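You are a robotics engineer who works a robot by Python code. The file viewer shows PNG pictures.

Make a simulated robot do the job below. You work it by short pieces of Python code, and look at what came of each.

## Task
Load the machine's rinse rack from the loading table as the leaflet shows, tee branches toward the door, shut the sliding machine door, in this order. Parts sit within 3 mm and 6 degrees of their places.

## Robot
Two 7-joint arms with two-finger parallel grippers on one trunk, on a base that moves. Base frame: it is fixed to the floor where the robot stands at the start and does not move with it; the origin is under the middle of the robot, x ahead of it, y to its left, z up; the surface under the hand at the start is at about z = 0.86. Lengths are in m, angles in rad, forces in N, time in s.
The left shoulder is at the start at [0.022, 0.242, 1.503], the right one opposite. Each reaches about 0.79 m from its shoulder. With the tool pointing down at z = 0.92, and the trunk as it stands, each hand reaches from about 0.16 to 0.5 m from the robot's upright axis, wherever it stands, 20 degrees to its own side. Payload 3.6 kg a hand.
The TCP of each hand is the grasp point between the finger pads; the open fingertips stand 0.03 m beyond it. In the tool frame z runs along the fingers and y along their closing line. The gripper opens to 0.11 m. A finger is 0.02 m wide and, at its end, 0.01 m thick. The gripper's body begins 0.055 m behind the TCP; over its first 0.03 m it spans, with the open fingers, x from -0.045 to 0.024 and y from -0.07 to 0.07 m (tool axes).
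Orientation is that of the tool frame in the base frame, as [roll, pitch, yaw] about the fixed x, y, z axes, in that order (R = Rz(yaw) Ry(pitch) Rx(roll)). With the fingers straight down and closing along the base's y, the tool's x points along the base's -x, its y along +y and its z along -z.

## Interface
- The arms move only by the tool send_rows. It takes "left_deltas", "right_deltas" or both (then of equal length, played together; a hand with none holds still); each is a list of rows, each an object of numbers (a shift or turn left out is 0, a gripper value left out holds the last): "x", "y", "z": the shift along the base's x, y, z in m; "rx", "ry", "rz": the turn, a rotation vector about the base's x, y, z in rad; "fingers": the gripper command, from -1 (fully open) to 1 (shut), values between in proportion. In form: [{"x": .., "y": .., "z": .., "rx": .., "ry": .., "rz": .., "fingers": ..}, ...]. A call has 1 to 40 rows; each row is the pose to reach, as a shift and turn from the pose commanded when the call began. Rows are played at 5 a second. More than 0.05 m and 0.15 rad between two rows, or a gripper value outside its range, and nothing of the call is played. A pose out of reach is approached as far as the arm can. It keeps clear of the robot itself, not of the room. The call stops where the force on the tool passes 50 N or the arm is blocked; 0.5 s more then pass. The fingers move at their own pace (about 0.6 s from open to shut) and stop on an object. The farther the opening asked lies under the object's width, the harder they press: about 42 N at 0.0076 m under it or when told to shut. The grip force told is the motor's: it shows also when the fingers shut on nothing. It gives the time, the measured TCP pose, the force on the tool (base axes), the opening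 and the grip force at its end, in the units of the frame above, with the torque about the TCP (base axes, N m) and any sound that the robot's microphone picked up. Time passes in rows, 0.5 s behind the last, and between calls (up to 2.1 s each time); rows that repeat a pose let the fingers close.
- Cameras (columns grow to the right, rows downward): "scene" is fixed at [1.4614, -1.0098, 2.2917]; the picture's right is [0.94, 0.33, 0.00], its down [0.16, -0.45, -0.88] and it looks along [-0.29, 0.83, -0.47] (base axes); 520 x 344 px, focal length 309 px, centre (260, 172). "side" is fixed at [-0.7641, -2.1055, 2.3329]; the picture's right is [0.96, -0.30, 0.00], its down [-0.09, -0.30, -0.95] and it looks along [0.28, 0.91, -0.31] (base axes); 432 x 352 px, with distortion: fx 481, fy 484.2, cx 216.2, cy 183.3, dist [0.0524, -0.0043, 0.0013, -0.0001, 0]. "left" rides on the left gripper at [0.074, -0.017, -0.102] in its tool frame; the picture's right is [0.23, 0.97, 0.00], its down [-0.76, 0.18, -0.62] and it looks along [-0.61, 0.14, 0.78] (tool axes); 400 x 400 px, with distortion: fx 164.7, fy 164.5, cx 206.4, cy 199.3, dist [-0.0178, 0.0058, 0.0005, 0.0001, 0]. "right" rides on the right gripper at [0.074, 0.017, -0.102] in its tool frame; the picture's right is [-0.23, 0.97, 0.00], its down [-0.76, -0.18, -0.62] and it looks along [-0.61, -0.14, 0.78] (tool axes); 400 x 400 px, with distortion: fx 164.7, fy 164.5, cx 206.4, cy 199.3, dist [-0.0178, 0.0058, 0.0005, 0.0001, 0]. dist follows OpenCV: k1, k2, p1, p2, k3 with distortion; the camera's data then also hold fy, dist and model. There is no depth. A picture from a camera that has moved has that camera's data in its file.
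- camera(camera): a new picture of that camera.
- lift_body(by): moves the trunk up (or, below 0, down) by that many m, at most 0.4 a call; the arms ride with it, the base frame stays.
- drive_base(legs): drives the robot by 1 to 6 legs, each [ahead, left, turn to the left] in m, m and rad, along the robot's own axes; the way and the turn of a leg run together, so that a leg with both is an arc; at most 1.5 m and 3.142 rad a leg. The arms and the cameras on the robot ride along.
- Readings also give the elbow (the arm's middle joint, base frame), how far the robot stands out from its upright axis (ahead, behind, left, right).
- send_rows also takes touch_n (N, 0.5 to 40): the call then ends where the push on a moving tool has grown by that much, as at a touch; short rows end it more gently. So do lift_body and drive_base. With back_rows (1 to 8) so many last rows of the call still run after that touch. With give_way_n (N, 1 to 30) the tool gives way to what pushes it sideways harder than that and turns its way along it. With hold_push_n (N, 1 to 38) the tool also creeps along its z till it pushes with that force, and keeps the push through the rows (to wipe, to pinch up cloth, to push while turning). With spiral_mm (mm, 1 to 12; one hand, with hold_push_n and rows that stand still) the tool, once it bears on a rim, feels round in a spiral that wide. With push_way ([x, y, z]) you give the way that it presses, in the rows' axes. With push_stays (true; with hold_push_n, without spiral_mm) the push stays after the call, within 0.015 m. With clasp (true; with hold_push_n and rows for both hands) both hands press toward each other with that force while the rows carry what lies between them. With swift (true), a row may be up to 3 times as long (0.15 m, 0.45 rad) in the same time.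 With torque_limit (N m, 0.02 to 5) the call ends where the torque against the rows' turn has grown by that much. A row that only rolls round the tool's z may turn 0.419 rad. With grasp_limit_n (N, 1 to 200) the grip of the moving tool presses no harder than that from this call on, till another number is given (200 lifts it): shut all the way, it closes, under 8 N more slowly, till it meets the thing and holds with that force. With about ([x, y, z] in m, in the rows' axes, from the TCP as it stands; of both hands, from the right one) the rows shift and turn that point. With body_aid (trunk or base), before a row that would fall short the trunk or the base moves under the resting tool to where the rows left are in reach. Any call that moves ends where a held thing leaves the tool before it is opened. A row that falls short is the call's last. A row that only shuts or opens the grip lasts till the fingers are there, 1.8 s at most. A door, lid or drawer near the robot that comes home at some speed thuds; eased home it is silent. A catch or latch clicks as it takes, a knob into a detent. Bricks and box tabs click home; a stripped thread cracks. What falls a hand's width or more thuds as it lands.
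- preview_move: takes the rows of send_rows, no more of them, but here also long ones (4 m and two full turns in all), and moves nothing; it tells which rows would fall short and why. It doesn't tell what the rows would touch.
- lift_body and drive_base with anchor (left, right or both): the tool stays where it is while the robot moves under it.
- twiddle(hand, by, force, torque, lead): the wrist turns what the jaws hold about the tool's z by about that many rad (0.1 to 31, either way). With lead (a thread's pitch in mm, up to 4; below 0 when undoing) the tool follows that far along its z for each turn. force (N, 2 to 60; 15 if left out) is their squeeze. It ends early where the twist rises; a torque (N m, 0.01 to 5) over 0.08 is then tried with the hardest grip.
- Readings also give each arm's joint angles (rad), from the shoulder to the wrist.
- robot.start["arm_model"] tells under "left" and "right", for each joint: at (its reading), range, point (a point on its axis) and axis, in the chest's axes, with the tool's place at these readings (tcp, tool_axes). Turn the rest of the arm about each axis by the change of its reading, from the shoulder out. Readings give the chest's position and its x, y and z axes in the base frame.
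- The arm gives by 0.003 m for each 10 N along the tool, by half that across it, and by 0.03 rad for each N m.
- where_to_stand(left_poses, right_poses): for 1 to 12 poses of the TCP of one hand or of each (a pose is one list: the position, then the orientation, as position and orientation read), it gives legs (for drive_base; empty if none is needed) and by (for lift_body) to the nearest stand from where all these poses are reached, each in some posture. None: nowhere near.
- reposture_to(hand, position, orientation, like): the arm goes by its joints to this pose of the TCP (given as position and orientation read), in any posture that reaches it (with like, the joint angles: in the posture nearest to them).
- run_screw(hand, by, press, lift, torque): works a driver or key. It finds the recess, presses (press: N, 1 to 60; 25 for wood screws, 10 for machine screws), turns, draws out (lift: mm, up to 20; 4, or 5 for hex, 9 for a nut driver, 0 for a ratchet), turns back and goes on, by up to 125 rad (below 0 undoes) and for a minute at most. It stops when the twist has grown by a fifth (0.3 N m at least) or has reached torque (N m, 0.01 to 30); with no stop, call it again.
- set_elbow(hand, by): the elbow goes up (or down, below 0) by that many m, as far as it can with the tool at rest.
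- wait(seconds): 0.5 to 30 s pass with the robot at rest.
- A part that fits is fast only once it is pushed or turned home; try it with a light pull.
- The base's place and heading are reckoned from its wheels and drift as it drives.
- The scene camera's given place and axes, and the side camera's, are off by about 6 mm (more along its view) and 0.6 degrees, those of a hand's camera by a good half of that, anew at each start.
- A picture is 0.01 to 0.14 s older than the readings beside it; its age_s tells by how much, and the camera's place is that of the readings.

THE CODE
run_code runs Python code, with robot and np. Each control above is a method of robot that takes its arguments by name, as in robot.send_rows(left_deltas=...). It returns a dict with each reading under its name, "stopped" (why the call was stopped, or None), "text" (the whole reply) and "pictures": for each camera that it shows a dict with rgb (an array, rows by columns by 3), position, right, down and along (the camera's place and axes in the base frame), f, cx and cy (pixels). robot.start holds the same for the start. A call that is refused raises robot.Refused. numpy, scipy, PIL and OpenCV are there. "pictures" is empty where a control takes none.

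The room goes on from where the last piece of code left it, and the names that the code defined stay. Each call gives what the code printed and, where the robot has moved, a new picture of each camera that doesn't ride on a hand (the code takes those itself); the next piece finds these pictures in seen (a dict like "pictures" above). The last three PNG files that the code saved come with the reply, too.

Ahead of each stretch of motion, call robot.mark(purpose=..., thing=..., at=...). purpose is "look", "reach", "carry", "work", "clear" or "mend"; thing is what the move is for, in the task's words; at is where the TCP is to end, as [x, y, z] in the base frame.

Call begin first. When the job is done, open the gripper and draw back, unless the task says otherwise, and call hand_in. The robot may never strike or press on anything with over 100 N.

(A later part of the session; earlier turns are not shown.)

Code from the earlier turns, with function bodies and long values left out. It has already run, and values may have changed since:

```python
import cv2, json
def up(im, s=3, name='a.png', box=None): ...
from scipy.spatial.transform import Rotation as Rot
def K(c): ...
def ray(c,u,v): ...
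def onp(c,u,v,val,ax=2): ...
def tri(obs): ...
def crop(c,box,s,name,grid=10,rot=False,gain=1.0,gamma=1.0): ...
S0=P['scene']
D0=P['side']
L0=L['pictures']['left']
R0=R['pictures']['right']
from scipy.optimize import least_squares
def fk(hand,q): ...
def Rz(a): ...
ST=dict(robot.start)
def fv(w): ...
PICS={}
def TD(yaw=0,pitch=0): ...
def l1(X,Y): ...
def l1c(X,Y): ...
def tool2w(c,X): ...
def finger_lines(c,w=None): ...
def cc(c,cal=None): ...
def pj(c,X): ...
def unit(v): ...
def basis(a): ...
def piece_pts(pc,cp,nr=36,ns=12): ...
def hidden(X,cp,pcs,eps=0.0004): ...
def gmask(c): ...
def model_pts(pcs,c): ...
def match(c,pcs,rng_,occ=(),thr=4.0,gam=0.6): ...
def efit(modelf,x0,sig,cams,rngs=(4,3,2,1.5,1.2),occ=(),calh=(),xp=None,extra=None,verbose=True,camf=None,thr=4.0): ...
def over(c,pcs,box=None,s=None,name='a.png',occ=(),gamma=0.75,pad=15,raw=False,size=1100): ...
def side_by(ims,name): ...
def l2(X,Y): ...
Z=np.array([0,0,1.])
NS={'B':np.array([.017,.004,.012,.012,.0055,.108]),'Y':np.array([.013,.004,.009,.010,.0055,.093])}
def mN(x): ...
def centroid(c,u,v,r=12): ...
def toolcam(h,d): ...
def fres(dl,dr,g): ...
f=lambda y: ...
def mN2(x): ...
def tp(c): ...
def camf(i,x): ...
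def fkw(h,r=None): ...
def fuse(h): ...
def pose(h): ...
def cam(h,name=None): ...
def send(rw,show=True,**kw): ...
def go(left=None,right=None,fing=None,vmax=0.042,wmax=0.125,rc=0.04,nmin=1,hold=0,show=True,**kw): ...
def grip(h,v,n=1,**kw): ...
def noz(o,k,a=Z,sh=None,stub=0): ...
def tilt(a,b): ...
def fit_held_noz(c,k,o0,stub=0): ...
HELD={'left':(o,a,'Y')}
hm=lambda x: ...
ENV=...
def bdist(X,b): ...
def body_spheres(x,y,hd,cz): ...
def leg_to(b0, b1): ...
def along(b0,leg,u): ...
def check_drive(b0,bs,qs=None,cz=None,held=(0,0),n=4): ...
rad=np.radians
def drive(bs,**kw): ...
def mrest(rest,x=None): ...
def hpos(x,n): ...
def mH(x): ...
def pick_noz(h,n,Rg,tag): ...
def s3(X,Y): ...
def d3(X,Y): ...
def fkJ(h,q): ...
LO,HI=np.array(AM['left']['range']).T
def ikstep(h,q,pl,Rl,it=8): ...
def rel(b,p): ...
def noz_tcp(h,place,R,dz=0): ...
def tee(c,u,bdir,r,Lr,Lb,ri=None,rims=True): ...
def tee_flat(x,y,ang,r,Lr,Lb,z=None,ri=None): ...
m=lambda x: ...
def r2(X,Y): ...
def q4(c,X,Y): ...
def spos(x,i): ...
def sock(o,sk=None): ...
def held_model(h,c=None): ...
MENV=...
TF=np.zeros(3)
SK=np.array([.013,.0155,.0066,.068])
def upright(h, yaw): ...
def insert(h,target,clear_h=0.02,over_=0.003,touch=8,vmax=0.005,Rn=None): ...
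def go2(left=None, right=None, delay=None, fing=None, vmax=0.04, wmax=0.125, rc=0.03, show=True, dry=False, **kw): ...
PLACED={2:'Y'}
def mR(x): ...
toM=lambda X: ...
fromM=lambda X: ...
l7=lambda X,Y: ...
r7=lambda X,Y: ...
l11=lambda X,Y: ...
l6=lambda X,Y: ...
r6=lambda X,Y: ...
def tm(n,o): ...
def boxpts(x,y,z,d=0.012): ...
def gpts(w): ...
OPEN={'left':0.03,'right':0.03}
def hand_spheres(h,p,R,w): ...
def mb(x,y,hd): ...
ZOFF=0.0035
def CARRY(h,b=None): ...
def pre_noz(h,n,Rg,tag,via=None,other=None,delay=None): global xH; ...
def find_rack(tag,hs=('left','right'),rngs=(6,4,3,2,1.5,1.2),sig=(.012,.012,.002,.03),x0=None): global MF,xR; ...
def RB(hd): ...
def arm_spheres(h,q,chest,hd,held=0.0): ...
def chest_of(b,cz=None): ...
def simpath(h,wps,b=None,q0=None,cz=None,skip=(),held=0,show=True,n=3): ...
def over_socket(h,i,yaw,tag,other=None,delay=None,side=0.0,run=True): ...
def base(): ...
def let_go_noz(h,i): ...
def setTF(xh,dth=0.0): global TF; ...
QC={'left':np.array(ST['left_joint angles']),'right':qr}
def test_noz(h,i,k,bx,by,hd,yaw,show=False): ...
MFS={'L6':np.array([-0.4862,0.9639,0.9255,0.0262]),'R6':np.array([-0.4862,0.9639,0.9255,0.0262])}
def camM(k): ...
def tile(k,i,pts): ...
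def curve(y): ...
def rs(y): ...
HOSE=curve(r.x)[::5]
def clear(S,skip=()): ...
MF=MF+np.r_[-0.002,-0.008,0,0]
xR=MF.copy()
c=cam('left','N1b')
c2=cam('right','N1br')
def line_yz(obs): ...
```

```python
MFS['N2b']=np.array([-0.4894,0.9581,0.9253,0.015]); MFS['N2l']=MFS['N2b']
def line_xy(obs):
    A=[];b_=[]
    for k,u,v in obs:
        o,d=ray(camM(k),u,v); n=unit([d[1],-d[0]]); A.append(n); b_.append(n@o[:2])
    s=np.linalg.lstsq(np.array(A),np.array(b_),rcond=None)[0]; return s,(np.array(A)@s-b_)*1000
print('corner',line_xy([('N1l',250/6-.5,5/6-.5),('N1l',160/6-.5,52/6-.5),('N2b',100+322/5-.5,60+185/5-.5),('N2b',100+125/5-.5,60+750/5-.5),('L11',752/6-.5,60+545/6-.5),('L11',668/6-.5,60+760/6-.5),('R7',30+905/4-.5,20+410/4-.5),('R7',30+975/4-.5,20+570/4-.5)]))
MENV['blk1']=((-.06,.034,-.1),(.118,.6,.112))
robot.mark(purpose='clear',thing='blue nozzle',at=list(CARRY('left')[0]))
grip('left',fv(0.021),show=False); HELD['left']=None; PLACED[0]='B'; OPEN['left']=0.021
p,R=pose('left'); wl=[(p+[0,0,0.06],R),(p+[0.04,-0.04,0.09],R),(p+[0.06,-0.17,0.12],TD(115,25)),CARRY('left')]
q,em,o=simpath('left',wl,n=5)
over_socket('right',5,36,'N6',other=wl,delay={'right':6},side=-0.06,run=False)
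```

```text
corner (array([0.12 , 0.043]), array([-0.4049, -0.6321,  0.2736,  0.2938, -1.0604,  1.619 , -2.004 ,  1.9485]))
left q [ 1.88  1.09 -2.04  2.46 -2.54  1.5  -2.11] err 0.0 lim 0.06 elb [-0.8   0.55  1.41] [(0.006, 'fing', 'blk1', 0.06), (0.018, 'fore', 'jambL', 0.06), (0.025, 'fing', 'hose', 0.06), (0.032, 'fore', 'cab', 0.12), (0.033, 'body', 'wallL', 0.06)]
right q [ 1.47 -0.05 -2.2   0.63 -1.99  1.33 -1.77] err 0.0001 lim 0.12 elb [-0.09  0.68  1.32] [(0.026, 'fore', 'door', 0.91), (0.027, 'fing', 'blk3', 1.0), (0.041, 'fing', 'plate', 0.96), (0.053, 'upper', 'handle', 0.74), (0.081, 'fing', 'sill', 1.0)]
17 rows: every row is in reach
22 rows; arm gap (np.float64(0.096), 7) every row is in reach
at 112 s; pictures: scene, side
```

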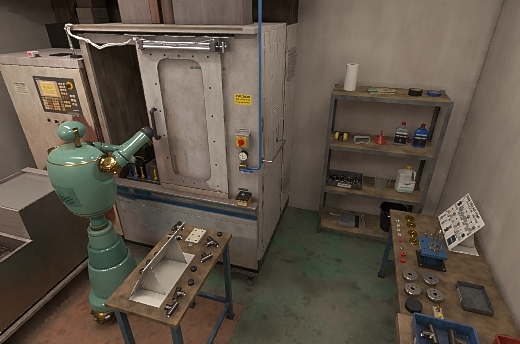

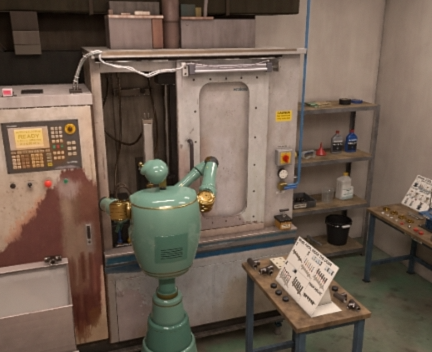

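```python
MENV['blk1']=((-.06,.038,-.1),(.12,.6,.11))
over_socket('right',5,36,'N6',other=wl,delay={'right':6},side=-0.06)
c=cam('left','N6l'); crop(c,(0,100,200,300),6,'b.png',grid=20,gamma=.5)
```

```text
right q [ 1.47 -0.05 -2.2   0.63 -1.99  1.33 -1.77] err 0.0001 lim 0.12 elb [-0.09  0.68  1.32] [(0.026, 'fore', 'door', 0.91), (0.027, 'fing', 'blk3', 1.0), (0.041, 'fing', 'plate', 0.96), (0.053, 'upper', 'handle', 0.74), (0.081, 'fing', 'sill', 1.0)]
17 rows: every row is in reach
22 rows; arm gap (np.float64(0.096), 7) every row is in reach
t 116.6 stopped: None base [-0.3015, 0.3414, 1.556] chest z 1.3737 out [0.66, 0.284, 0.573, 0.308]
  left [-0.5306  0.7146  1.1701] [ 3.139  0.446 -1.589] F [0.5, 0.0, 0.3] open 0.0213 0.1 q [ 1.92  1.08 -2.05  2.47 -2.54  1.5  -2.09] elb [-0.8   0.55  1.41]
  right [-0.1544  0.9578  1.0823] [ 3.13   0.442 -2.5  ] F [-0.1, -0.9, -1.2] open 0.0108 42.4 q [ 1.63  0.01 -2.21  0.83 -1.97  1.4  -1.74] elb [-0.07  0.68  1.36]
  >> left joints allow a turn about the tool's z of: [1.222, -5.585] | right joints allow a turn about the tool's z of: [4.887, -1.222]
fit n,med px [(209, 0.27)]
rack [-0.4873  0.9568  0.9281  0.0159] moved [ 1.8152 -0.8345  1.5877  0.4991]
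offset mm [-1.145   1.1409 49.6822]
at 117 s; pictures: scene, side, a.png, b.png
```

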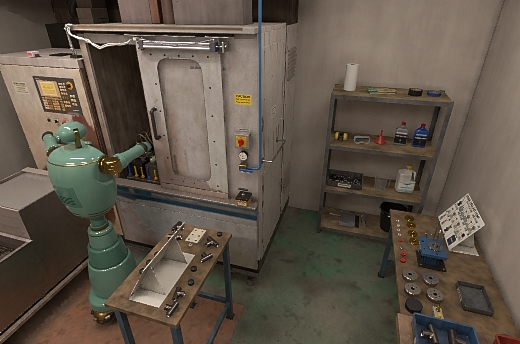

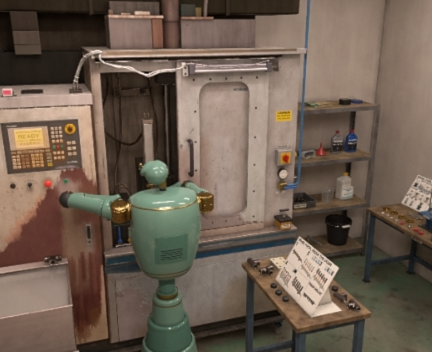

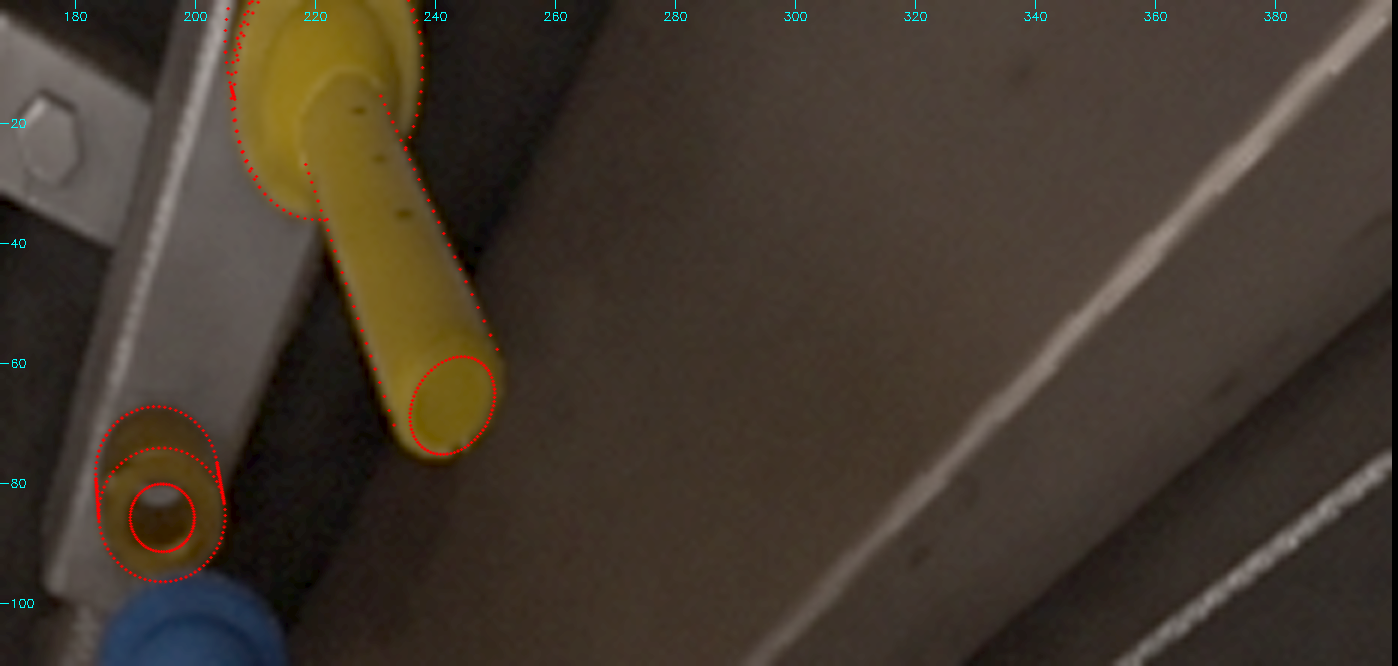

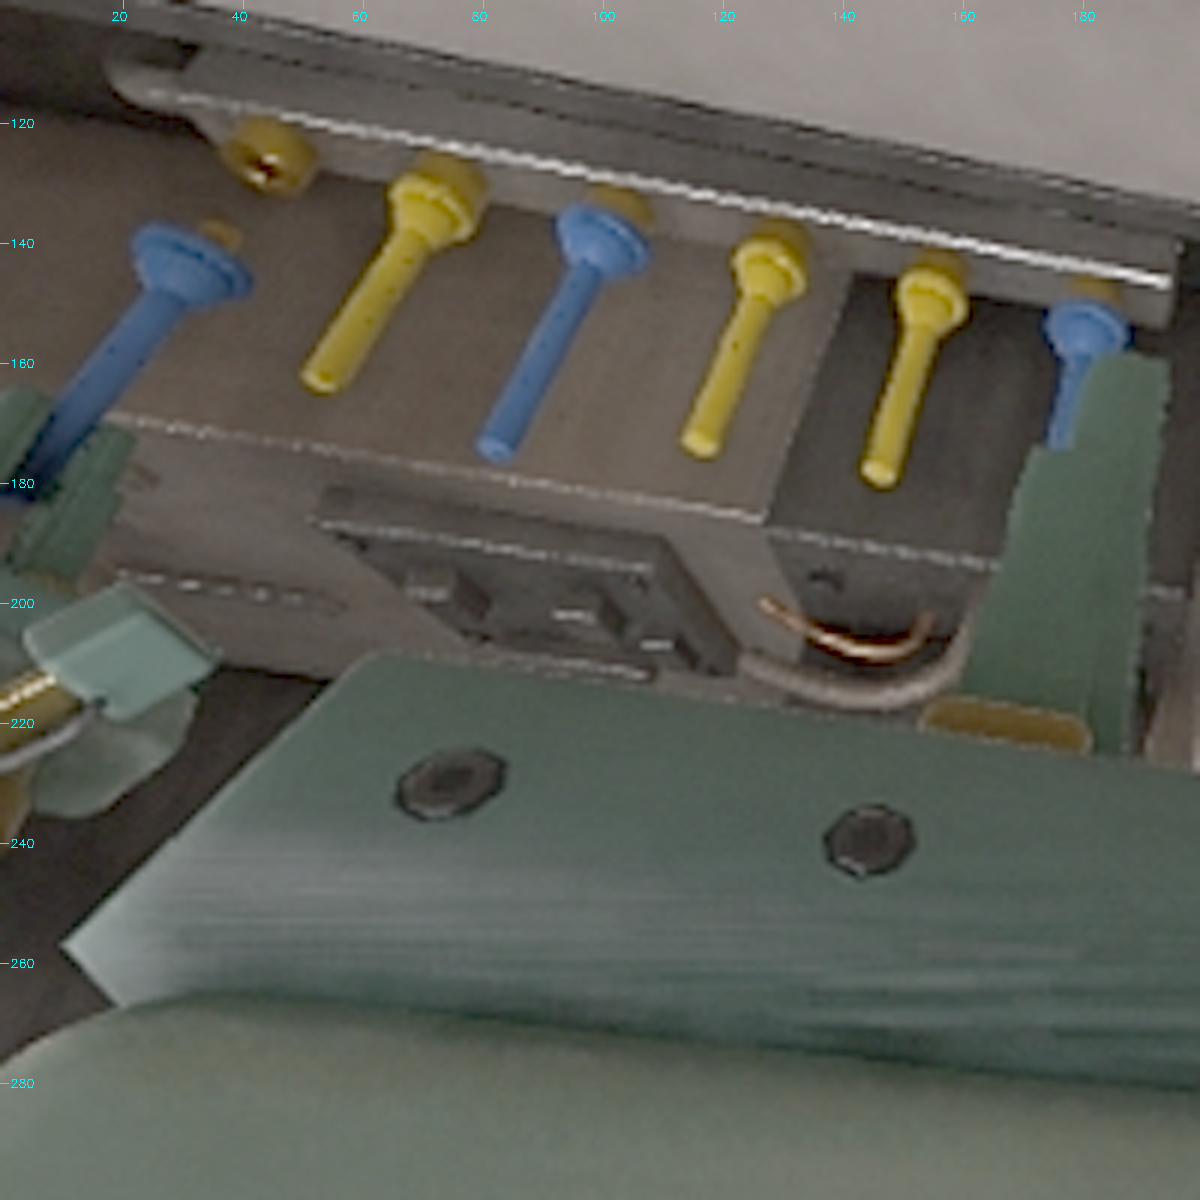

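```python
c=PICS['N6r']; p,R=pose('right')
o,a,m_=fit_held_noz(c,'B',p+R@HELD['right'][0]); print(HELD['right'])
x0=xR.copy(); x0[2]=0.9264
xx,sd=efit(mR,x0,(.004,.004,.0002,.005),[c],rngs=(2,1.5,1.2),occ=held_model('right')); print(spos(xx,5),spos(xR,5))
tgt=(spos(xx,5)+spos(xR,5))/2; HELD['right']=((o+HELD['right'][0])/2,HELD['right'][1],'B')
r=insert('right',tgt,clear_h=0.026,over_=0.006,touch=10)
```

```text
fit n,med px [(58, 0.28)]
held [-0.1495  0.9632  0.978   0.0035 -0.0036] [0.3234 0.2392 0.5418 5.9731 5.2924] tool [ 0.0387 -0.0005  0.0981] [-0.4292  0.005  -0.9032]
(array([ 0.0379, -0.0009,  0.0987]), array([-0.4261,  0.0086, -0.9046]), 'B')
fit n,med px [(207, 0.3)]
[-0.1469  0.9626  0.9265] [-0.1473  0.9622  0.9281]
part offset mm [-1.8797  0.8455 50.5475] axis [-0.0013 -0.0027  1.    ]
t 119.9 stopped: stopped in row 14 (right hand): the force on the tool changed by as much as was asked; the commanded pose now lies on the row's line, as far along as the tool got base [-0.3016, 0.3415, 1.556] chest z 1.3751 out [0.66, 0.284, 0.574, 0.305]
  left [-0.531   0.7139  1.1726] [ 3.141  0.443 -1.588] F [-0.8, -0.3, 0.7] open 0.0213 0.1 q [ 1.92  1.08 -2.05  2.47 -2.53  1.51 -2.09] elb [-0.8   0.55  1.41]
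  right [-0.154   0.9577  1.0364] [ 3.135  0.439 -2.494] F [-0.8, 2.9, -3.6] open 0.0108 41.9 q [ 1.51 -0.03 -2.21  0.7  -1.98  1.34 -1.75] elb [-0.08  0.68  1.32]
  >> right joints allow a turn about the tool's z of: [4.887, -1.222] | heard: snap | stopped in row 14 (right hand): the force on the tool changed by as much as was asked; the commanded pose now lies on the row's line, as far along as the tool got
after mm [-0.9159  0.3372  3.1641] [-0.1, 0.02, -0.02]
at 120 s; pictures: scene, side
```

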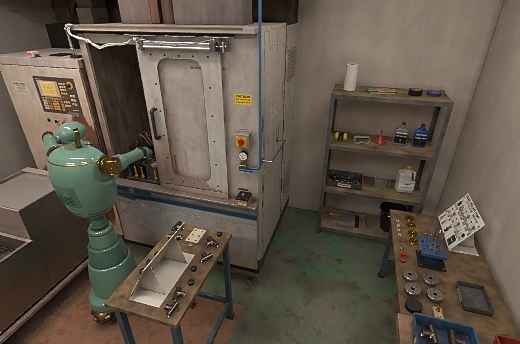

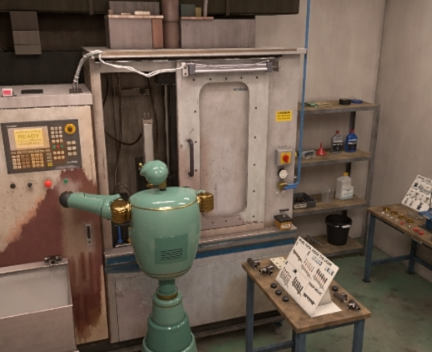

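```python
xR=np.array([-0.488,0.9578,0.9262,0.0155]); MF=xR.copy()
# top-down floor map from the start pictures
gx,gy=np.meshgrid(np.arange(-1.3,2.3,0.008),np.arange(1.3,-1.7,-0.008)); G=np.c_[gx.ravel(),gy.ravel(),0*gx.ravel()]
ims=[]
for c in(S0,D0,cc(L0),cc(R0)):
    u=pj(c,G); ok=((G-c['position'])@c['along']>0.1); u[~ok]=-10
    im=cv2.remap(c['rgb'],u[:,0].reshape(gx.shape).astype(np.float32),u[:,1].reshape(gx.shape).astype(np.float32),cv2.INTER_LINEAR); im=(255*(im/255.)**.7).astype(np.uint8)
    for x_ in np.arange(-1,2.3,.5): cv2.line(im,(int((x_+1.3)/.008),0),(int((x_+1.3)/.008),400),(0,255,255) if x_ else (255,0,0),1)
    for y_ in np.arange(-1.5,1.3,.5): cv2.line(im,(0,int((1.3-y_)/.008)),(460,int((1.3-y_)/.008)),(0,255,255) if y_ else (255,0,0),1)
    ims.append(im)
up(np.vstack([np.hstack(ims[:2]),np.hstack(ims[2:])]),1.7,'a.png')
print(onp(S0,1170/3,630/3,.86),onp(S0,1195/3,940/3,.86),onp(S0,1140/3,828/3,0),onp(S0,955/3,695/3,0),onp(S0,775/3,830/3,0.1))
```

```text
[1.762  1.2444 0.86  ] [1.7888 0.2575 0.86  ] [1.8346 1.4008 0.    ] [1.1572 1.865  0.    ] [0.7643 0.914  0.1   ]
at 120 s; pictures: a.png
```

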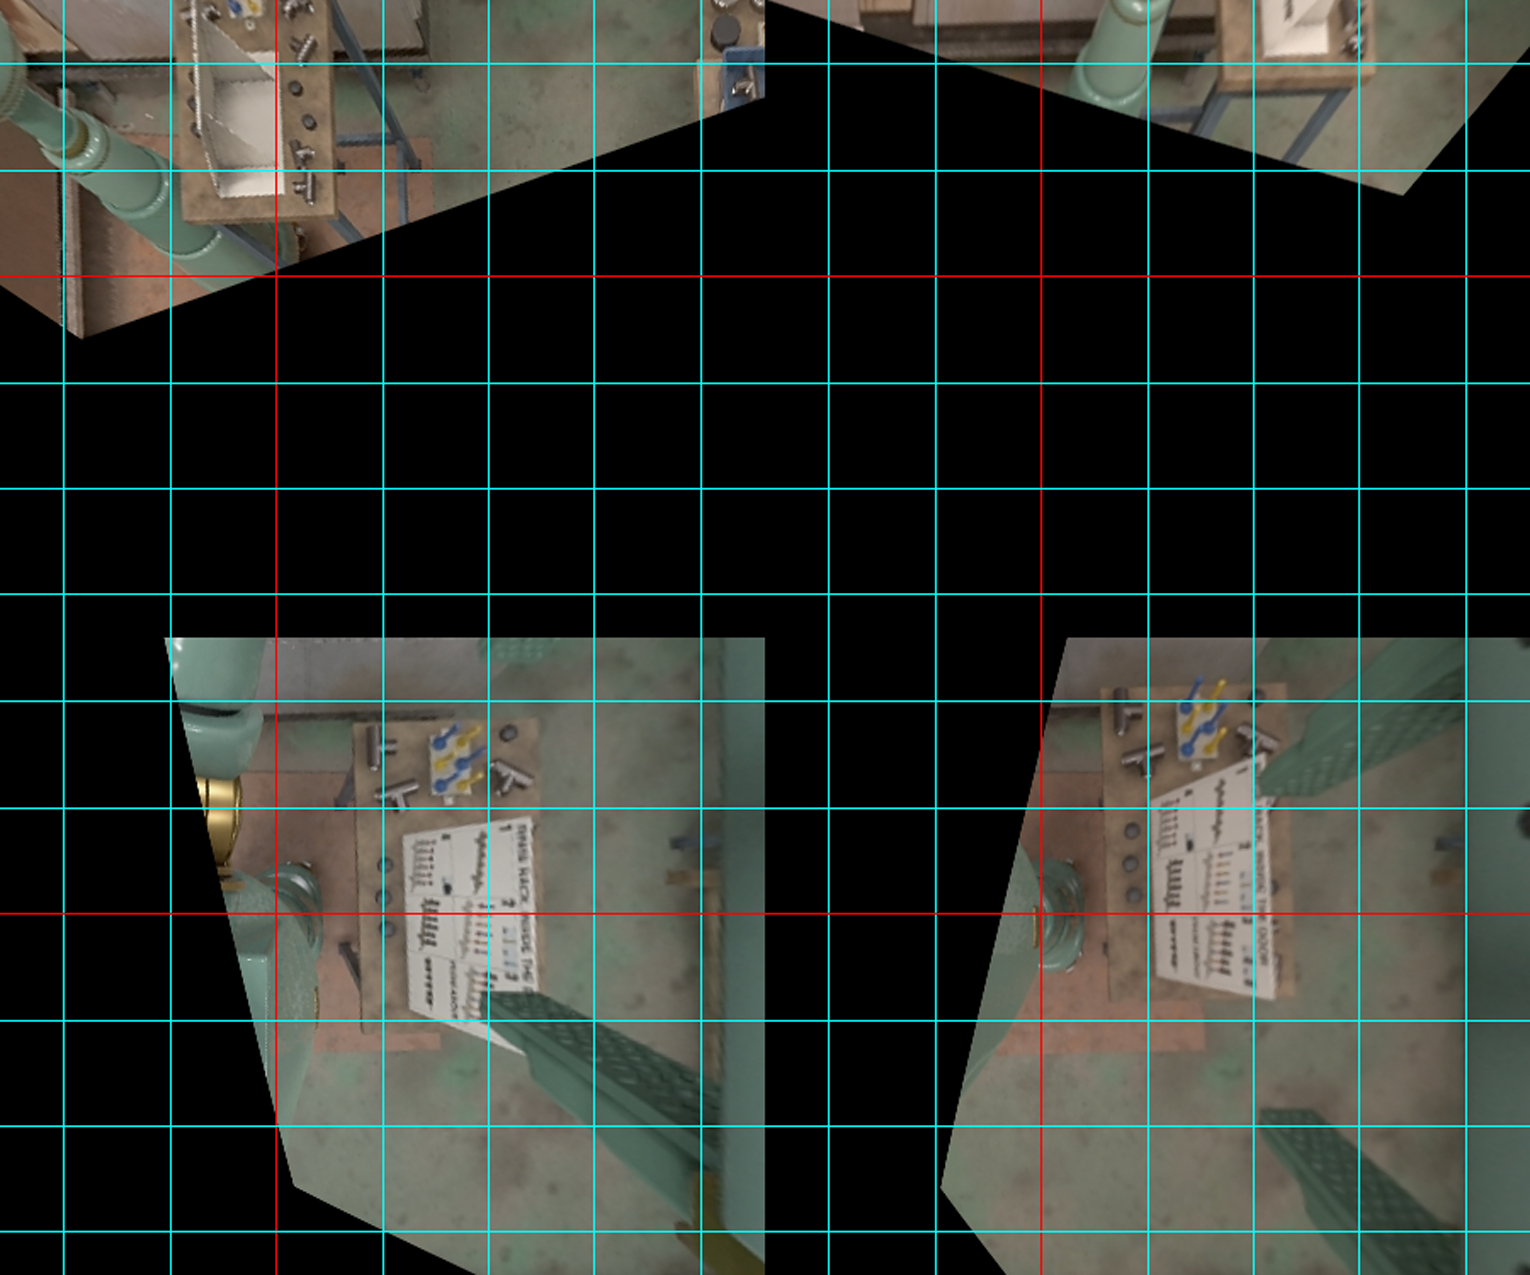

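```python
TS={'L':np.array([.0181,.0958,.0495,.0140]),'S':np.array([.015,.080,.041,.011])}  # r, run length, branch length, bore r
TEES={'T1':[.2957,.4934,rad(1.3),'L'],'T2':[.3472,.3893,rad(-73.6),'L'],'T3':[.622,.427,rad(-118),'L'],'T4':[.644,.273,rad(150),'S'],'T5':[.62,-.03,rad(14),'S'],'T6':[.656,-.125,rad(180),'S']}
CAPS={'C1':[.3127,.2092],'C2':[.3093,.1321],'C3':[.3185,.0575],'C4':[.615,.523],'C5':[.608,.170],'C6':[.6415,.081]}
ZT=0.8555
def fromT(X): return Rz(TF[2])@np.array(X,float)+np.r_[TF[:2],0]
def toT(X): return (np.array(X,float)-np.r_[TF[:2],0])@Rz(TF[2])
ENV['table']=((.25,-.2,.83),(.72,.57,.8555)); ENV['holder']=((.425,.37,.85),(.522,.525,.88))
for i in range(9): ENV['leaf%d'%i]=((.36+.0167*i,-.14,.86+.03*i),(.385+.0167*i,.29,.86+.03*(i+1)))
for i in range(5):
    ENV['gusA%d'%i]=((.40,-.075,.86+.045*i),(.56-.013*i,-.055,.905+.045*i)); ENV['gusB%d'%i]=((.40,.20,.86+.045*i),(.55-.013*i,.225,.905+.045*i))
ENV['bench']=((1.75,-2,0),(2.6,1.3,1.2))
MOUNT={}
def ball_obst():
    T=[];M=[]
    for n,(x,y,a,k) in TEES.items():
        r,Lr,Lb,_=TS[k]; bd=np.array([np.cos(a),np.sin(a),0]); u=np.cross(bd,Z); c=np.array([x,y,ZT+r])
        for t in np.linspace(-Lr/2+r*.6,Lr/2-r*.6,5): T.append((*(c+u*t),r,n))
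        T.append((*(c+bd*(Lb-r*.6)),r,n))
    for n,(x,y) in CAPS.items(): T.append((x,y,ZT+.005,.02,n))
    for i,k in PLACED.items():
        for z in np.arange(.03,NS[k][5]+ZOFF-.005,.01)[::-1][:1].tolist()+[NS[k][5]+ZOFF-.005,.05,.07]: M.append((SK[3]*i,0,z,.0065,'noz%d'%(i+1)))
    for i,k in MOUNT.items():
        r,Lr,Lb,_=TS[k]
        for z in np.linspace(.008+r,.008+Lr-r*.6,5): M.append((SK[3]*i,0,z,r,'tee%d'%(i+1)))
        M.append((SK[3]*i,-Lb+r*.6,.008+Lr/2,r,'tee%d'%(i+1)))
    return T,M
def clear(S,skip=()):
    X=np.array([s[:3] for s in S]); r=np.array([s[3] for s in S]); o=[]
    Xm=(X-MF[:3])@Rz(MF[3]); Xt=(X-np.r_[TF[:2],0])@Rz(TF[2])
    for E,Y in((ENV,Xt),(MENV,Xm)):
        for k,b in E.items():
            if k in skip or k[:4] in skip: continue
            d=bdist(Y,b)-r; i=d.argmin(); o.append((round(float(d[i]),3),k,S[i][4]))
    if 'hose' not in skip:
        d=np.linalg.norm(Xm[:,None]-HOSE[None],axis=2).min(1)-r-0.006; i=d.argmin(); o.append((round(float(d[i]),3),'hose',S[i][4]))
    for Bs,Y in zip(ball_obst(),(Xt,Xm)):
        Bs=[b for b in Bs if b[4] not in skip]
        if not Bs: continue
        A=np.array([b[:4] for b in Bs]); d=np.linalg.norm(Y[:,None]-A[None,:,:3],axis=2)-r[:,None]-A[None,:,3]; j=d.min(0).argmin(); i=d[:,j].argmin(); o.append((round(float(d[i,j]),3),Bs[j][4],S[i][4]))
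    return sorted(o)
def tee_grasp(c,phi,s,k,beta=0,m=0.009,lam=33,d0=0.0005):
    r,Lr,Lb,_=TS[k]; lam=rad(lam); be=rad(beta); bd=np.array([np.cos(phi),np.sin(phi),0]); u=Rz(s*np.pi/2)@bd
    e=np.cos(be)*Z+np.sin(be)*bd; zt=np.cos(lam)*u-np.sin(lam)*e; xt=np.sin(lam)*u+np.cos(lam)*e; R=np.c_[xt,np.cross(zt,xt),zt]
    A=np.array(c)-u*(Lr/2-d0)                       # where the run's axis enters the pad's lower side
    At=np.array([-.0105,0,0.03-m/np.sin(lam)]); p=A-R@At
    return p,R,(R.T@(np.array(c)-p),R.T@u,R.T@bd,k)
def tee_place(held,i,dz=0,MFx=None):
    MFx=MF if MFx is None else MFx; o,u,bd,k=held; bw=Rz(MFx[3])@np.array([0,-1.,0])
    R=np.c_[-Z,bw,np.cross(-Z,bw)]@np.c_[u,bd,np.cross(u,bd)].T
    c=spos(MFx,i)+[0,0,0.008+TS[k][1]/2+dz]; return c-R@o,R
def tee_c(n): x,y,a,k=TEES[n]; return fromT([x,y,ZT+TS[k][0]]),a+TF[2],k
PLACED[5]='B'
for n,s,h,i,be,m in(('T2',1,'left',0,15,.009),('T2',1,'left',0,20,.007),('T2',1,'right',0,18,.008),('T1',1,'right',3,0,.011),('T1',1,'left',3,0,.011),('T5',1,'right',1,15,.007),('T4',1,'right',2,0,.009),('T6',-1,'left',4,0,.009),('T3',-1,'left',5,0,.011)):
    c,phi,k=tee_c(n); p,R,hd_=tee_grasp(c,phi,s,k,be,m); w=2*TS[k][0]
    a=clear(hand_spheres(h,p,R,w+.008),skip=(n,'T2' if n=='T1' else 'T6' if n=='T5' else ''))[:3]; pp,Rp=tee_place(hd_,i)
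    print(n,h,i+1,be,a,'|',clear(hand_spheres(h,pp,Rp,w+.006),skip=('noz%d'%(i+1),))[:4],toM(pp))
```

```text
T2 left 1 15 [(0.001, 'table', 'fing'), (0.027, 'T1', 'fing'), (0.065, 'leaf0', 'fing')] | [(0.005, 'hose', 'body'), (0.006, 'blk1', 'fing'), (0.033, 'noz3', 'cam'), (0.053, 'jambL', 'body')] [ 0.0156 -0.0042  0.1089]
T2 left 1 20 [(0.001, 'table', 'fing'), (0.029, 'T1', 'fing'), (0.065, 'leaf0', 'fing')] | [(0.006, 'blk1', 'fing'), (0.01, 'hose', 'body'), (0.032, 'noz2', 'fing'), (0.051, 'jambL', 'body')] [ 0.0171 -0.0062  0.112 ]
T2 right 1 18 [(0.001, 'table', 'fing'), (0.028, 'T1', 'fing'), (0.065, 'leaf0', 'fing')] | [(0.006, 'blk1', 'fing'), (0.008, 'hose', 'body'), (0.033, 'noz2', 'fing'), (0.052, 'jambL', 'body')] [ 0.0163 -0.0053  0.1104]
T1 right 4 0 [(0.007, 'table', 'fing'), (0.033, 'leg1', 'fing'), (0.043, 'leaf0', 'body')] | [(0.015, 'noz6', 'cam'), (0.021, 'blk3', 'fing'), (0.021, 'plate', 'body'), (0.053, 'door', 'wrist')] [0.2181 0.     0.1058]
T1 left 4 0 [(0.007, 'table', 'fing'), (0.033, 'leg1', 'fing'), (0.043, 'leaf0', 'body')] | [(0.015, 'noz6', 'cam'), (0.021, 'blk3', 'fing'), (0.021, 'plate', 'body'), (0.053, 'door', 'wrist')] [0.2181 0.     0.1058]
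T5 right 2 15 [(0.001, 'table', 'fing'), (0.037, 'leg4', 'body'), (0.038, 'gusA0', 'fing')] | [(0.007, 'hose', 'body'), (0.009, 'blk1', 'fing'), (0.025, 'noz3', 'fing'), (0.036, 'plate', 'body')] [ 0.0855 -0.0047  0.0962]
T4 right 3 0 [(-0.007, 'T3', 'body'), (0.006, 'table', 'fing'), (0.087, 'leg3', 'body')] | [(0.012, 'blk1', 'fing'), (0.012, 'noz4', 'body'), (0.016, 'plate', 'body'), (0.024, 'blk3', 'fing')] [0.1521 0.     0.0931]
T6 left 5 0 [(0.006, 'table', 'fing'), (0.032, 'leg4', 'fing'), (0.065, 'T5', 'fing')] | [(0.012, 'noz4', 'body'), (0.016, 'plate', 'body'), (0.024, 'blk3', 'fing'), (0.039, 'blk1', 'cam')] [0.2559 0.     0.0931]
T3 left 6 0 [(0.007, 'table', 'fing'), (0.035, 'T4', 'body'), (0.051, 'leg3', 'fing')] | [(0.015, 'noz4', 'cam'), (0.021, 'blk3', 'fing'), (0.021, 'plate', 'body'), (0.068, 'door', 'fing')] [ 0.3259 -0.      0.1058]
at 120 s; pictures: none, as the robot has not moved
```

```python
def TF_(yaw,pitch): return TD(yaw,pitch)@Rz(np.pi)   # camera on the upper/far side, tool pointing toward azimuth yaw
def roll_wps(p0,R0_,p1,R1_,sign,n=4):
    # turn from R0 to R1 with the roll about the tool's z going the given way
    z0,z1=R0_[:,2],R1_[:,2]; ax=np.cross(z0,z1); s=np.linalg.norm(ax); sw=ax/s*np.arctan2(s,z0@z1) if s>1e-9 else np.zeros(3)
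    D=(Rot.from_rotvec(sw).as_matrix()@R0_).T@R1_; a=np.arctan2(D[1,0],D[0,0])
    if sign and a*sign<0: a+=sign*2*np.pi
    return [(np.array(p0)+(np.array(p1)-p0)*t,Rot.from_rotvec(sw*t).as_matrix()@R0_@Rz(a*t)) for t in np.arange(1,n+1)/n]
def READY(h,b=None):
    b=base() if b is None else b; sg=1 if h=='left' else -1
    return rel(b,(0.37,sg*0.19,1.07)),TF_(np.degrees(b[2]),50)
OPEN={'left':.044,'right':.044}
p,R=pose('right'); pr,Rr=READY('right')
wr=[(p+[0,0,0.06],R),(p+[-0.04,-0.04,0.09],R),(p+[-0.06,-0.17,0.11],TD(15,25))]; wr+=roll_wps(wr[-1][0],wr[-1][1],pr,Rr,+1)
qr,_,_=simpath('right',wr,skip=('noz6',),n=5)
pl,Rl=READY('left'); wl=roll_wps(*pose('left'),pl,Rl,-1)
ql,_,_=simpath('left',wl,n=5)
def pick_wps(p,R,back=0.06): return [(p-R[:,2]*(back+.03)+[0,0,.05],R),(p-R[:,2]*back+[0,0,.01],R),(p,R)]
def try_pick(h,n,s,be,m,b,q0,skip=()):
    c,phi,k=tee_c(n); p,R,hd_=tee_grasp(c,phi,s,k,be,m)
    q,em,o=simpath(h,pick_wps(p,R),b,q0,skip=(n,'table')+skip,show=False); return q,round(em,3),o[:2]
for b in[(-0.05,0.05,40),(-0.08,0.08,40),(-0.05,0.0,45),(-0.02,0.03,50),(-0.08,0.05,35)]:
    b=np.array([*fromT([b[0],b[1],0])[:2],rad(b[2])]); print(b, clear(body_spheres(*b,1.385)+arm_spheres('left',ql,chest_of(b),b[2])+arm_spheres('right',qr,chest_of(b),b[2]))[:2])
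    print('   L',*try_pick('left','T2',1,17,.008,b,ql)); print('   R',*try_pick('right','T1',1,0,.011,b,qr,('T2',)))
```

```text
right q [ 2.18  0.02 -2.44  2.34 -2.81  1.45  2.18] err 0.1343 lim 0.05 elb [-0.06  0.65  1.52] [(0.024, 'fore', 'door', 0.03), (0.029, 'fing', 'blk3', 0.03), (0.034, 'fing', 'plate', 0.03), (0.047, 'fing', 'noz5', 0.03), (0.052, 'fore', 'handle', 0.08)]
left q [ 2.23 -0.01 -2.42  2.48 -2.82  1.54  2.26] err 0.1373 lim 0.03 elb [-0.51  0.64  1.54] [(0.072, 'fing', 'cab', 0.8), (0.074, 'upper', 'btn', 0.83), (0.084, 'fing', 'jambL', 0.8), (0.108, 'fing', 'wallL', 0.8)]
[-0.0588  0.0387  0.6981] [(0.079, 'gusB4', 'fing'), (0.101, 'leg2', 'base')]
   L [ 1.1017 -0.3312 -2.4217  0.4465 -2.8222  0.5737  1.4093] 0.192 [(0.0, 'body', 'leaf3', 0.92), (0.008, 'body', 'gusB4', 0.85)]
   R [ 0.8072  0.0112 -1.5083  0.7339 -1.8624  0.0595 -0.37  ] 0.128 [(-0.007, 'wr2', 'gusB4', 0.53), (0.009, 'fing', 'leaf1', 0.59)]
[-0.0886  0.0689  0.6981] [(0.108, 'gusB4', 'fing'), (0.132, 'gusB3', 'fing')]
   L [ 1.1604 -0.3185 -2.5341  0.5597 -2.8307  0.6166  1.5371] 0.146 [(0.011, 'fing', 'holder', 1.0), (0.047, 'fing', 'leaf3', 0.86)]
   R [ 0.6112  0.0731 -1.0016  0.8488 -1.9487  0.3212 -0.8897] 0.121 [(0.006, 'body', 'gusB4', 0.53), (0.02, 'fing', 'leaf2', 0.53)]
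[-0.059  -0.0113  0.7854] [(0.08, 'leg2', 'base'), (0.093, 'gusB4', 'fing')]
   L [ 1.1398 -0.3194 -2.4533  0.4715 -2.8222  0.4855  1.4436] 0.185 [(0.012, 'body', 'leaf3', 0.86), (0.022, 'fing', 'holder', 0.93)]
   R [ 0.7568 -0.2037 -0.873   0.3366 -1.3877  0.2675 -1.5282] 0.124 [(-0.011, 'wr2', 'gusB4', 0.56), (0.0, 'fing', 'leaf3', 0.56)]
[-0.0289  0.0186  0.8727] [(0.065, 'leg2', 'base'), (0.091, 'gusB4', 'fing')]
   L [ 1.0694 -0.3587 -2.4364  0.3642 -2.8222  0.3689  1.3978] 0.193 [(0.008, 'fing', 'holder', 1.0), (0.013, 'fing', 'leaf5', 0.8)]
   R [ 0.3491 -0.1457 -0.3512  0.9753 -2.614   0.5206 -0.9486] 0.172 [(-0.018, 'wr2', 'gusB4', 0.6), (-0.006, 'upper', 'gusA4', 0.6)]
[-0.0887  0.0389  0.6109] [(0.093, 'gusB4', 'fing'), (0.122, 'gusB3', 'fing')]
   L [ 1.0901 -0.2964 -2.4217  0.4212 -2.8222  0.5984  1.4362] 0.185 [(0.0, 'body', 'leaf1', 0.92), (0.009, 'fing', 'holder', 1.0)]
   R [ 0.795  -0.2919 -0.8188  0.1941 -1.319   0.4358 -1.839 ] 0.117 [(0.0, 'body', 'gusB3', 0.5), (0.006, 'fing', 'leaf2', 0.56)]
at 120 s; pictures: none, as the robot has not moved
```

```python
def swivel(h,q):
    _,_,pts=fk(h,q); S_,E_,W_=pts[1],pts[3],pts[5]; a=unit(W_-S_); dn=unit(-Z+a*a[2]); out=np.cross(dn,a)*(1 if h=='left' else -1)*-1
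    out=out*np.sign(out@np.cross(Z,a))*(1 if h=='left' else -1); e=E_-S_; return np.degrees(np.arctan2(e@out,e@dn))
def ik_sw(h,p,R,b,sw,seed,cz=1.385):
    ch=chest_of(b,cz); Rb=RB(b[2]); pl=Rb.T@(p-ch); Rl=Rb.T@R
    def f(q):
        a,bb,_=fk(h,q); return np.r_[(a-pl)*10,Rot.from_matrix(bb@Rl.T).as_rotvec()*3,(swivel(h,q)-sw)/57.3*0.5]
    r=least_squares(f,np.clip(seed,LO+.02,HI-.02),bounds=(LO,HI),max_nfev=60); return r.x,np.linalg.norm(r.fun[:6]),abs(r.fun[6])*114.6
def all_ik(h,p,R,b,sws=(20,45,70),skip=(),cz=1.385,pr=True):
    out=[]
    for sw in sws:
        got=[]
        for s5,s6 in((0.5,-1),(2.2,-1),(-1.5,-1),(-2.3,1),(2.3,1),(-0.5,1)):
            for s7 in(-2,0,2):
                q,e,es=ik_sw(h,p,R,b,sw,[0.6,0.3+sw/100,-sw/57.3,1.4,s5,s6,s7],cz)
                if e<0.01 and es<3 and not any(abs(q-g).max()<.1 for g in got): got.append(q); break
        for q in got:
            out.append((sw,q))
            if pr: print('   sw',sw,q.round(2),'lim',round(min((HI-q).min(),(q-LO).min()),2),clear(arm_spheres(h,q,chest_of(b,cz),b[2]),skip+('table',))[:2])
    return out
def tb(x,y,hd): P_=fromT([x,y,0]); return np.array([P_[0],P_[1],rad(hd)+TF[2]])
print(swivel('left',ST['left_joint angles']),swivel('right',QC['right']))
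bA=tb(-0.12,0.38,0)
for h,n,s,be,m,b in(('left','T1',-1,0,.011,bA),('right','T2',1,17,.008,bA),('left','T6',-1,0,.009,tb(.66,-.62,95)),('right','T5',1,15,.007,tb(.66,-.62,95)),('left','T3',-1,0,.011,tb(1.1,.38,190)),('right','T4',1,0,.009,tb(1.1,.38,190))):
    c,phi,k=tee_c(n); p,R,hd_=tee_grasp(c,phi,s,k,be,m); print(h,n,clear(body_spheres(*b,1.385))[:2]); all_ik(h,p,R,b,skip=(n,'T3' if n=='T4' else 'T6' if n=='T5' else ''))
```

```text
102.51886751716891 124.55654695254871
left T1 [(0.125, 'leg1', 'base'), (0.139, 'sill', 'base')]
   sw 20 [ 0.33  0.23 -0.12  0.99 -2.39  1.7  -2.33] lim 0.48 [(0.033, 'leg1', 'fing'), (0.055, 'sill', 'wrist')]
   sw 20 [ 0.33  0.23 -0.12  0.99  1.79 -1.7   1.85] lim 0.63 [(0.033, 'leg1', 'fing'), (0.055, 'sill', 'wrist')]
   sw 45 [ 0.4   0.42 -0.53  0.99 -1.9   1.43 -2.2 ] lim 0.8 [(0.033, 'leg1', 'fing'), (0.055, 'sill', 'wrist')]
   sw 45 [ 0.4   0.41 -0.53  0.99  2.06 -1.43  1.76] lim 0.8 [(0.033, 'leg1', 'fing'), (0.055, 'sill', 'wrist')]
   sw 70 [ 0.55  0.56 -0.99  0.99 -1.4   1.17 -2.18] lim 0.82 [(0.027, 'door', 'upper'), (0.033, 'leg1', 'fing')]
   sw 70 [ 0.55  0.56 -0.99  0.99  2.38 -1.17  1.61] lim 0.48 [(0.027, 'door', 'upper'), (0.033, 'leg1', 'fing')]
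right T2 [(0.125, 'leg1', 'base'), (0.139, 'sill', 'base')]
   sw 20 [ 0.12  0.18 -0.83  1.44 -0.32 -0.53 -1.89] lim 0.58 [(0.028, 'T1', 'fing'), (0.065, 'leaf0', 'fing')]
   sw 20 [ 0.12  0.18 -0.83  1.44  2.55  0.53  0.98] lim 0.31 [(0.028, 'T1', 'fing'), (0.065, 'leaf0', 'fing')]
   sw 45 [ 0.36  0.33 -1.23  1.44 -0.4  -0.7  -1.33] lim 0.73 [(0.028, 'T1', 'fing'), (0.065, 'leaf0', 'fing')]
   sw 45 [ 0.36  0.33 -1.23  1.44  2.38  0.7   1.45] lim 0.48 [(0.028, 'T1', 'fing'), (0.065, 'leaf0', 'fing')]
   sw 70 [ 0.65  0.36 -1.67  1.44 -0.33 -0.9  -0.88] lim 0.76 [(0.028, 'T1', 'fing'), (0.065, 'leaf0', 'fing')]
   sw 70 [ 0.66  0.36 -1.67  1.44  2.34  0.9   1.79] lim 0.52 [(0.028, 'T1', 'fing'), (0.065, 'leaf0', 'fing')]
left T6 [(0.165, 'leg4', 'base'), (0.261, 'leg2', 'base')]
   sw 20 [ 0.32 -0.06 -1.03  1.11 -0.53 -1.   -1.48] lim 0.34 [(0.031, 'leg4', 'fing'), (0.065, 'T5', 'fing')]
   sw 20 [ 0.32 -0.06 -1.03  1.11  2.08  1.    1.13] lim 0.34 [(0.031, 'leg4', 'fing'), (0.065, 'T5', 'fing')]
   sw 45 [ 0.53  0.02 -1.4   1.11 -0.24 -1.18 -1.19] lim 0.42 [(0.031, 'leg4', 'fing'), (0.065, 'T5', 'fing')]
   sw 45 [ 0.53  0.02 -1.4   1.11  2.25  1.18  1.31] lim 0.42 [(0.031, 'leg4', 'fing'), (0.065, 'T5', 'fing')]
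   sw 70 [ 0.75  0.01 -1.79  1.11  0.04 -1.3  -0.9 ] lim 0.41 [(0.031, 'leg4', 'fing'), (0.065, 'T5', 'fing')]
   sw 70 [ 0.75  0.01 -1.79  1.11  2.46  1.3   1.51] lim 0.41 [(0.031, 'leg4', 'fing'), (0.065, 'T5', 'fing')]
right T5 [(0.165, 'leg4', 'base'), (0.261, 'leg2', 'base')]
   sw 20 [ 0.43 -0.02 -0.7   0.92 -0.38 -0.39 -1.9 ] lim 0.38 [(0.035, 'gusA0', 'fing'), (0.037, 'leg4', 'body')]
   sw 20 [ 0.43 -0.02 -0.7   0.92  2.56  0.39  1.05] lim 0.3 [(0.035, 'gusA0', 'fing'), (0.037, 'leg4', 'body')]
   sw 45 [ 0.57  0.09 -1.1   0.92 -0.4  -0.51 -1.4 ] lim 0.49 [(0.035, 'gusA0', 'fing'), (0.037, 'leg4', 'body')]
   sw 45 [ 0.57  0.09 -1.1   0.92  2.49  0.51  1.49] lim 0.37 [(0.035, 'gusA0', 'fing'), (0.037, 'leg4', 'body')]
   sw 70 [ 0.75  0.14 -1.52  0.92 -0.31 -0.62 -0.99] lim 0.54 [(0.035, 'gusA0', 'fing'), (0.037, 'leg4', 'body')]
   sw 70 [ 0.75  0.14 -1.52  0.92  2.51  0.62  1.83] lim 0.35 [(0.035, 'gusA0', 'fing'), (0.037, 'leg4', 'body')]
left T3 [(0.157, 'leg3', 'base'), (0.246, 'table', 'chest')]
   sw 20 [ 0.3  -0.02 -0.98  1.16 -0.2  -0.47 -2.38] lim 0.38 [(0.035, 'T4', 'body'), (0.051, 'leg3', 'fing')]
   sw 20 [ 0.3  -0.02 -0.98  1.16  2.7   0.47  0.53] lim 0.16 [(0.035, 'T4', 'body'), (0.051, 'leg3', 'fing')]
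   sw 45 [ 0.51  0.07 -1.36  1.16 -0.29 -0.58 -1.82] lim 0.47 [(0.035, 'T4', 'body'), (0.051, 'leg3', 'fing')]
   sw 45 [ 0.51  0.07 -1.36  1.16  2.56  0.58  1.02] lim 0.3 [(0.035, 'T4', 'body'), (0.051, 'leg3', 'fing')]
   sw 70 [ 0.74  0.07 -1.75  1.16 -0.26 -0.71 -1.36] lim 0.48 [(0.035, 'T4', 'body'), (0.051, 'leg3', 'fing')]
   sw 70 [ 0.74  0.07 -1.75  1.16  2.52  0.71  1.42] lim 0.34 [(0.035, 'T4', 'body'), (0.051, 'leg3', 'fing')]
right T4 [(0.157, 'leg3', 'base'), (0.246, 'table', 'chest')]
   sw 20 [ 0.19  0.15 -0.62  1.3   0.98 -0.54  2.53] lim 0.47 [(0.087, 'leg3', 'body'), (0.095, 'C4', 'body')]
   sw 20 [ 0.19  0.15 -0.62  1.3  -2.44  0.54 -0.88] lim 0.42 [(0.087, 'leg3', 'body'), (0.095, 'C4', 'body')]
   sw 45 [ 0.37  0.32 -1.01  1.3   0.76 -0.32  3.  ] lim 0.0 [(0.087, 'leg3', 'body'), (0.094, 'C4', 'body')]
   sw 45 [ 0.38  0.32 -1.02  1.3  -2.57  0.32 -0.26] lim 0.29 [(0.087, 'leg3', 'body'), (0.095, 'C4', 'body')]
   sw 70 [ 0.64  0.4  -1.47  1.3  -0.14 -0.23 -2.06] lim 0.8 [(0.087, 'leg3', 'body'), (0.09, 'sw', 'upper')]
   sw 70 [ 0.64  0.4  -1.48  1.3   2.86  0.23  1.01] lim 0.0 [(0.087, 'leg3', 'body'), (0.089, 'sw', 'upper')]
at 120 s; pictures: none, as the robot has not moved
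```

```python
def tee_spheres(p,R,held):
    o,u,bd,k=held; r,Lr,Lb,_=TS[k]; c=p+R@o
    return [(*(c+R@u*t),r,'heldtee') for t in np.linspace(-Lr/2+r*.5,Lr/2-r*.5,4)]+[(*(c+R@bd*(Lb-r*.5)),r,'heldtee')]
HT={'left':None,'right':None}
_as=arm_spheres
def arm_spheres(h,q,chest,hd,held=0.0):
    S=_as(h,q,chest,hd,held)
    if HT[h] is not None:
        a,b,_=fk(h,q); Rb=RB(hd); S+=tee_spheres(Rb@a+chest,Rb@b,HT[h])
    return S
def wpose(h,q,b,cz=None): a,R,_=fk(h,q); return chest_of(b,cz)+RB(b[2])@a,RB(b[2])@R
def gap(ql,qr,b):
    A=np.array([s[:4] for s in arm_spheres('left',ql,chest_of(b),b[2])]);B_=np.array([s[:4] for s in arm_spheres('right',qr,chest_of(b),b[2])])
    return round(float((np.linalg.norm(A[:,None,:3]-B_[None,:,:3],axis=2)-A[:,None,3]-B_[None,:,3]).min()),3)
def simj(h,q0,q1,b=None,qo=None,skip=()):
    b=base() if b is None else b; best={}; P_=[]; g=9; qo=ST[('left' if h=='right' else 'right')+'_joint angles'] if qo is None else qo
    for u in np.linspace(0,1,21):
        q=np.array(q0)+(np.array(q1)-q0)*u; P_.append(wpose(h,q,b)[0]); g=min(g,gap(*((q,qo) if h=='left' else (qo,q)),b))
        for d,k,w in clear(arm_spheres(h,q,chest_of(b),b[2]),skip)[:3]:
            if k[:4] not in best or d<best[k[:4]][0]: best[k[:4]]=(d,w,k,round(float(u),2))
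    P_=np.array(P_); dv=np.linalg.norm(P_-(P_[0]+np.outer(np.linspace(0,1,21),P_[-1]-P_[0])),axis=1).max()
    print(h,'joint path: off line',round(dv,3),'zmin',P_[:,2].min().round(3),'arm gap',g,sorted(best.values())[:3])
def check_drive(b0,bs,qs=None,cz=None,held=(0,0),n=4):
    qs=qs or {h:ST[h+'_joint angles'] for h in('left','right')}; cz=cz or ST['chest position'][2]; best={}
    for j,b1 in enumerate(bs):
        b1=np.array(b1,float); b1[2]=b0[2]+((b1[2]-b0[2]+np.pi)%(2*np.pi)-np.pi); lg=leg_to(b0,b1)
        for u in np.linspace(0,1,15):
            b=along(b0,lg,u); ch=chest_of(b,cz)
            for nm,S in(('B',body_spheres(*b,cz)),('L',arm_spheres('left',qs['left'],ch,b[2],held[0])),('R',arm_spheres('right',qs['right'],ch,b[2],held[1]))):
                for d,k,w in clear(S)[:3]:
                    key=(nm,k[:4])
                    if key not in best or d<best[key][0]: best[key]=(d,nm,w,k,round(float(j+u),2))
        b0=b1
    print('drive',sorted(best.values())[:n])
b=base(); hd=np.degrees(b[2]); bA=tb(-0.12,0.36,0)
# right: out of the machine, then by joints to the ready pose
p,R=pose('right'); wr=[(p+[0,0,0.06],R),(p+[-0.04,-0.04,0.09],R),(rel(b,(0.36,-0.12,1.17)),TD(hd-35,25))]
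qr0,_,_=simpath('right',wr,skip=('noz6',),n=4)
RDR=(rel(b,(0.37,-0.17,1.05)),TF_(hd+10,45)); qr1,e,es=ik_sw('right',*RDR,b,40,[0.2,0.3,-1.0,1.8,-0.2,-0.7,-1.6]); print(qr1,e,es); simj('right',qr0,qr1)
RDL=(rel(b,(0.31,0.10,1.06)),TF_(hd-80,50)); ql1,e,es=ik_sw('left',*RDL,b,22,[0.3,0.2,-0.1,1.5,-2.4,1.7,-2.3]); print(ql1,e,es); simj('left',ST['left_joint angles'],ql1,qo=qr1)
check_drive(b,[bA],{'left':ql1,'right':qr1},n=5)
for h,n,s,be,m,q0 in(('right','T2',1,17,.008,qr1),('left','T1',-1,0,.011,ql1)):
    c,phi,k=tee_c(n); p,R,hd_=tee_grasp(c,phi,s,k,be,m); q,em,o=simpath(h,pick_wps(p,R),bA,q0,skip=(n,'table'),n=4); print('gap',gap(*((q,qr1) if h=='left' else (ql1,q)),bA))
```

```text
right q [ 2.09  0.31 -2.17  2.22 -2.18  1.53 -1.12] err 0.0 lim 0.29 elb [0.02 0.65 1.5 ] [(0.023, 'fore', 'door', 0.14), (0.027, 'fing', 'blk3', 0.07), (0.034, 'fing', 'plate', 0.07), (0.046, 'fing', 'noz5', 0.07)]
[ 0.0486  0.6102 -0.6402  2.3176  0.4585 -1.5418 -1.9672] 1.7300781261513765e-15 1.4210854715202004e-14
right joint path: off line 0.363 zmin 1.04 arm gap 0.035 [(0.062, 'upper', 'handle', 0.2), (0.071, 'fing', 'door', 0.95), (0.087, 'fing', 'sill', 1.0)]
[-0.0539  0.3266 -0.1981  2.1874 -2.6509  1.7866 -1.4334] 5.28317850316094e-10 8.341739743400467e-08
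left joint path: off line 0.114 zmin 1.05 arm gap 0.126 [(0.071, 'body', 'cab', 0.0), (0.112, 'upper', 'btn', 0.2), (0.118, 'fing', 'sill', 1.0)]
drive [(0.036, 'L', 'wrist', 'door', 0.57), (0.087, 'R', 'fing', 'sill', 0.0), (0.088, 'R', 'fing', 'door', 0.0), (0.097, 'L', 'upper', 'sill', 0.79), (0.107, 'R', 'fing', 'gusB3', 0.93)]
right q [ 0.15  0.16 -0.88  1.44 -0.33 -0.59 -1.83] err 0.0 lim 0.22 elb [-0.05  0.08  1.06] [(0.028, 'fing', 'T1', 1.0), (0.065, 'fing', 'leaf0', 1.0), (0.074, 'fing', 'leg1', 1.0), (0.115, 'fing', 'C1', 0.33)]
gap 0.08
left q [ 0.33  0.32 -0.21  1.02 -2.25  1.67 -2.3 ] err 0.0 lim 0.3 elb [0.02 0.68 1.1 ] [(0.03, 'wrist', 'door', 0.62), (0.033, 'fing', 'leg1', 1.0), (0.048, 'wrist', 'sill', 0.85), (0.096, 'fing', 'holder', 1.0)]
gap 0.316
at 120 s; pictures: none, as the robot has not moved
```

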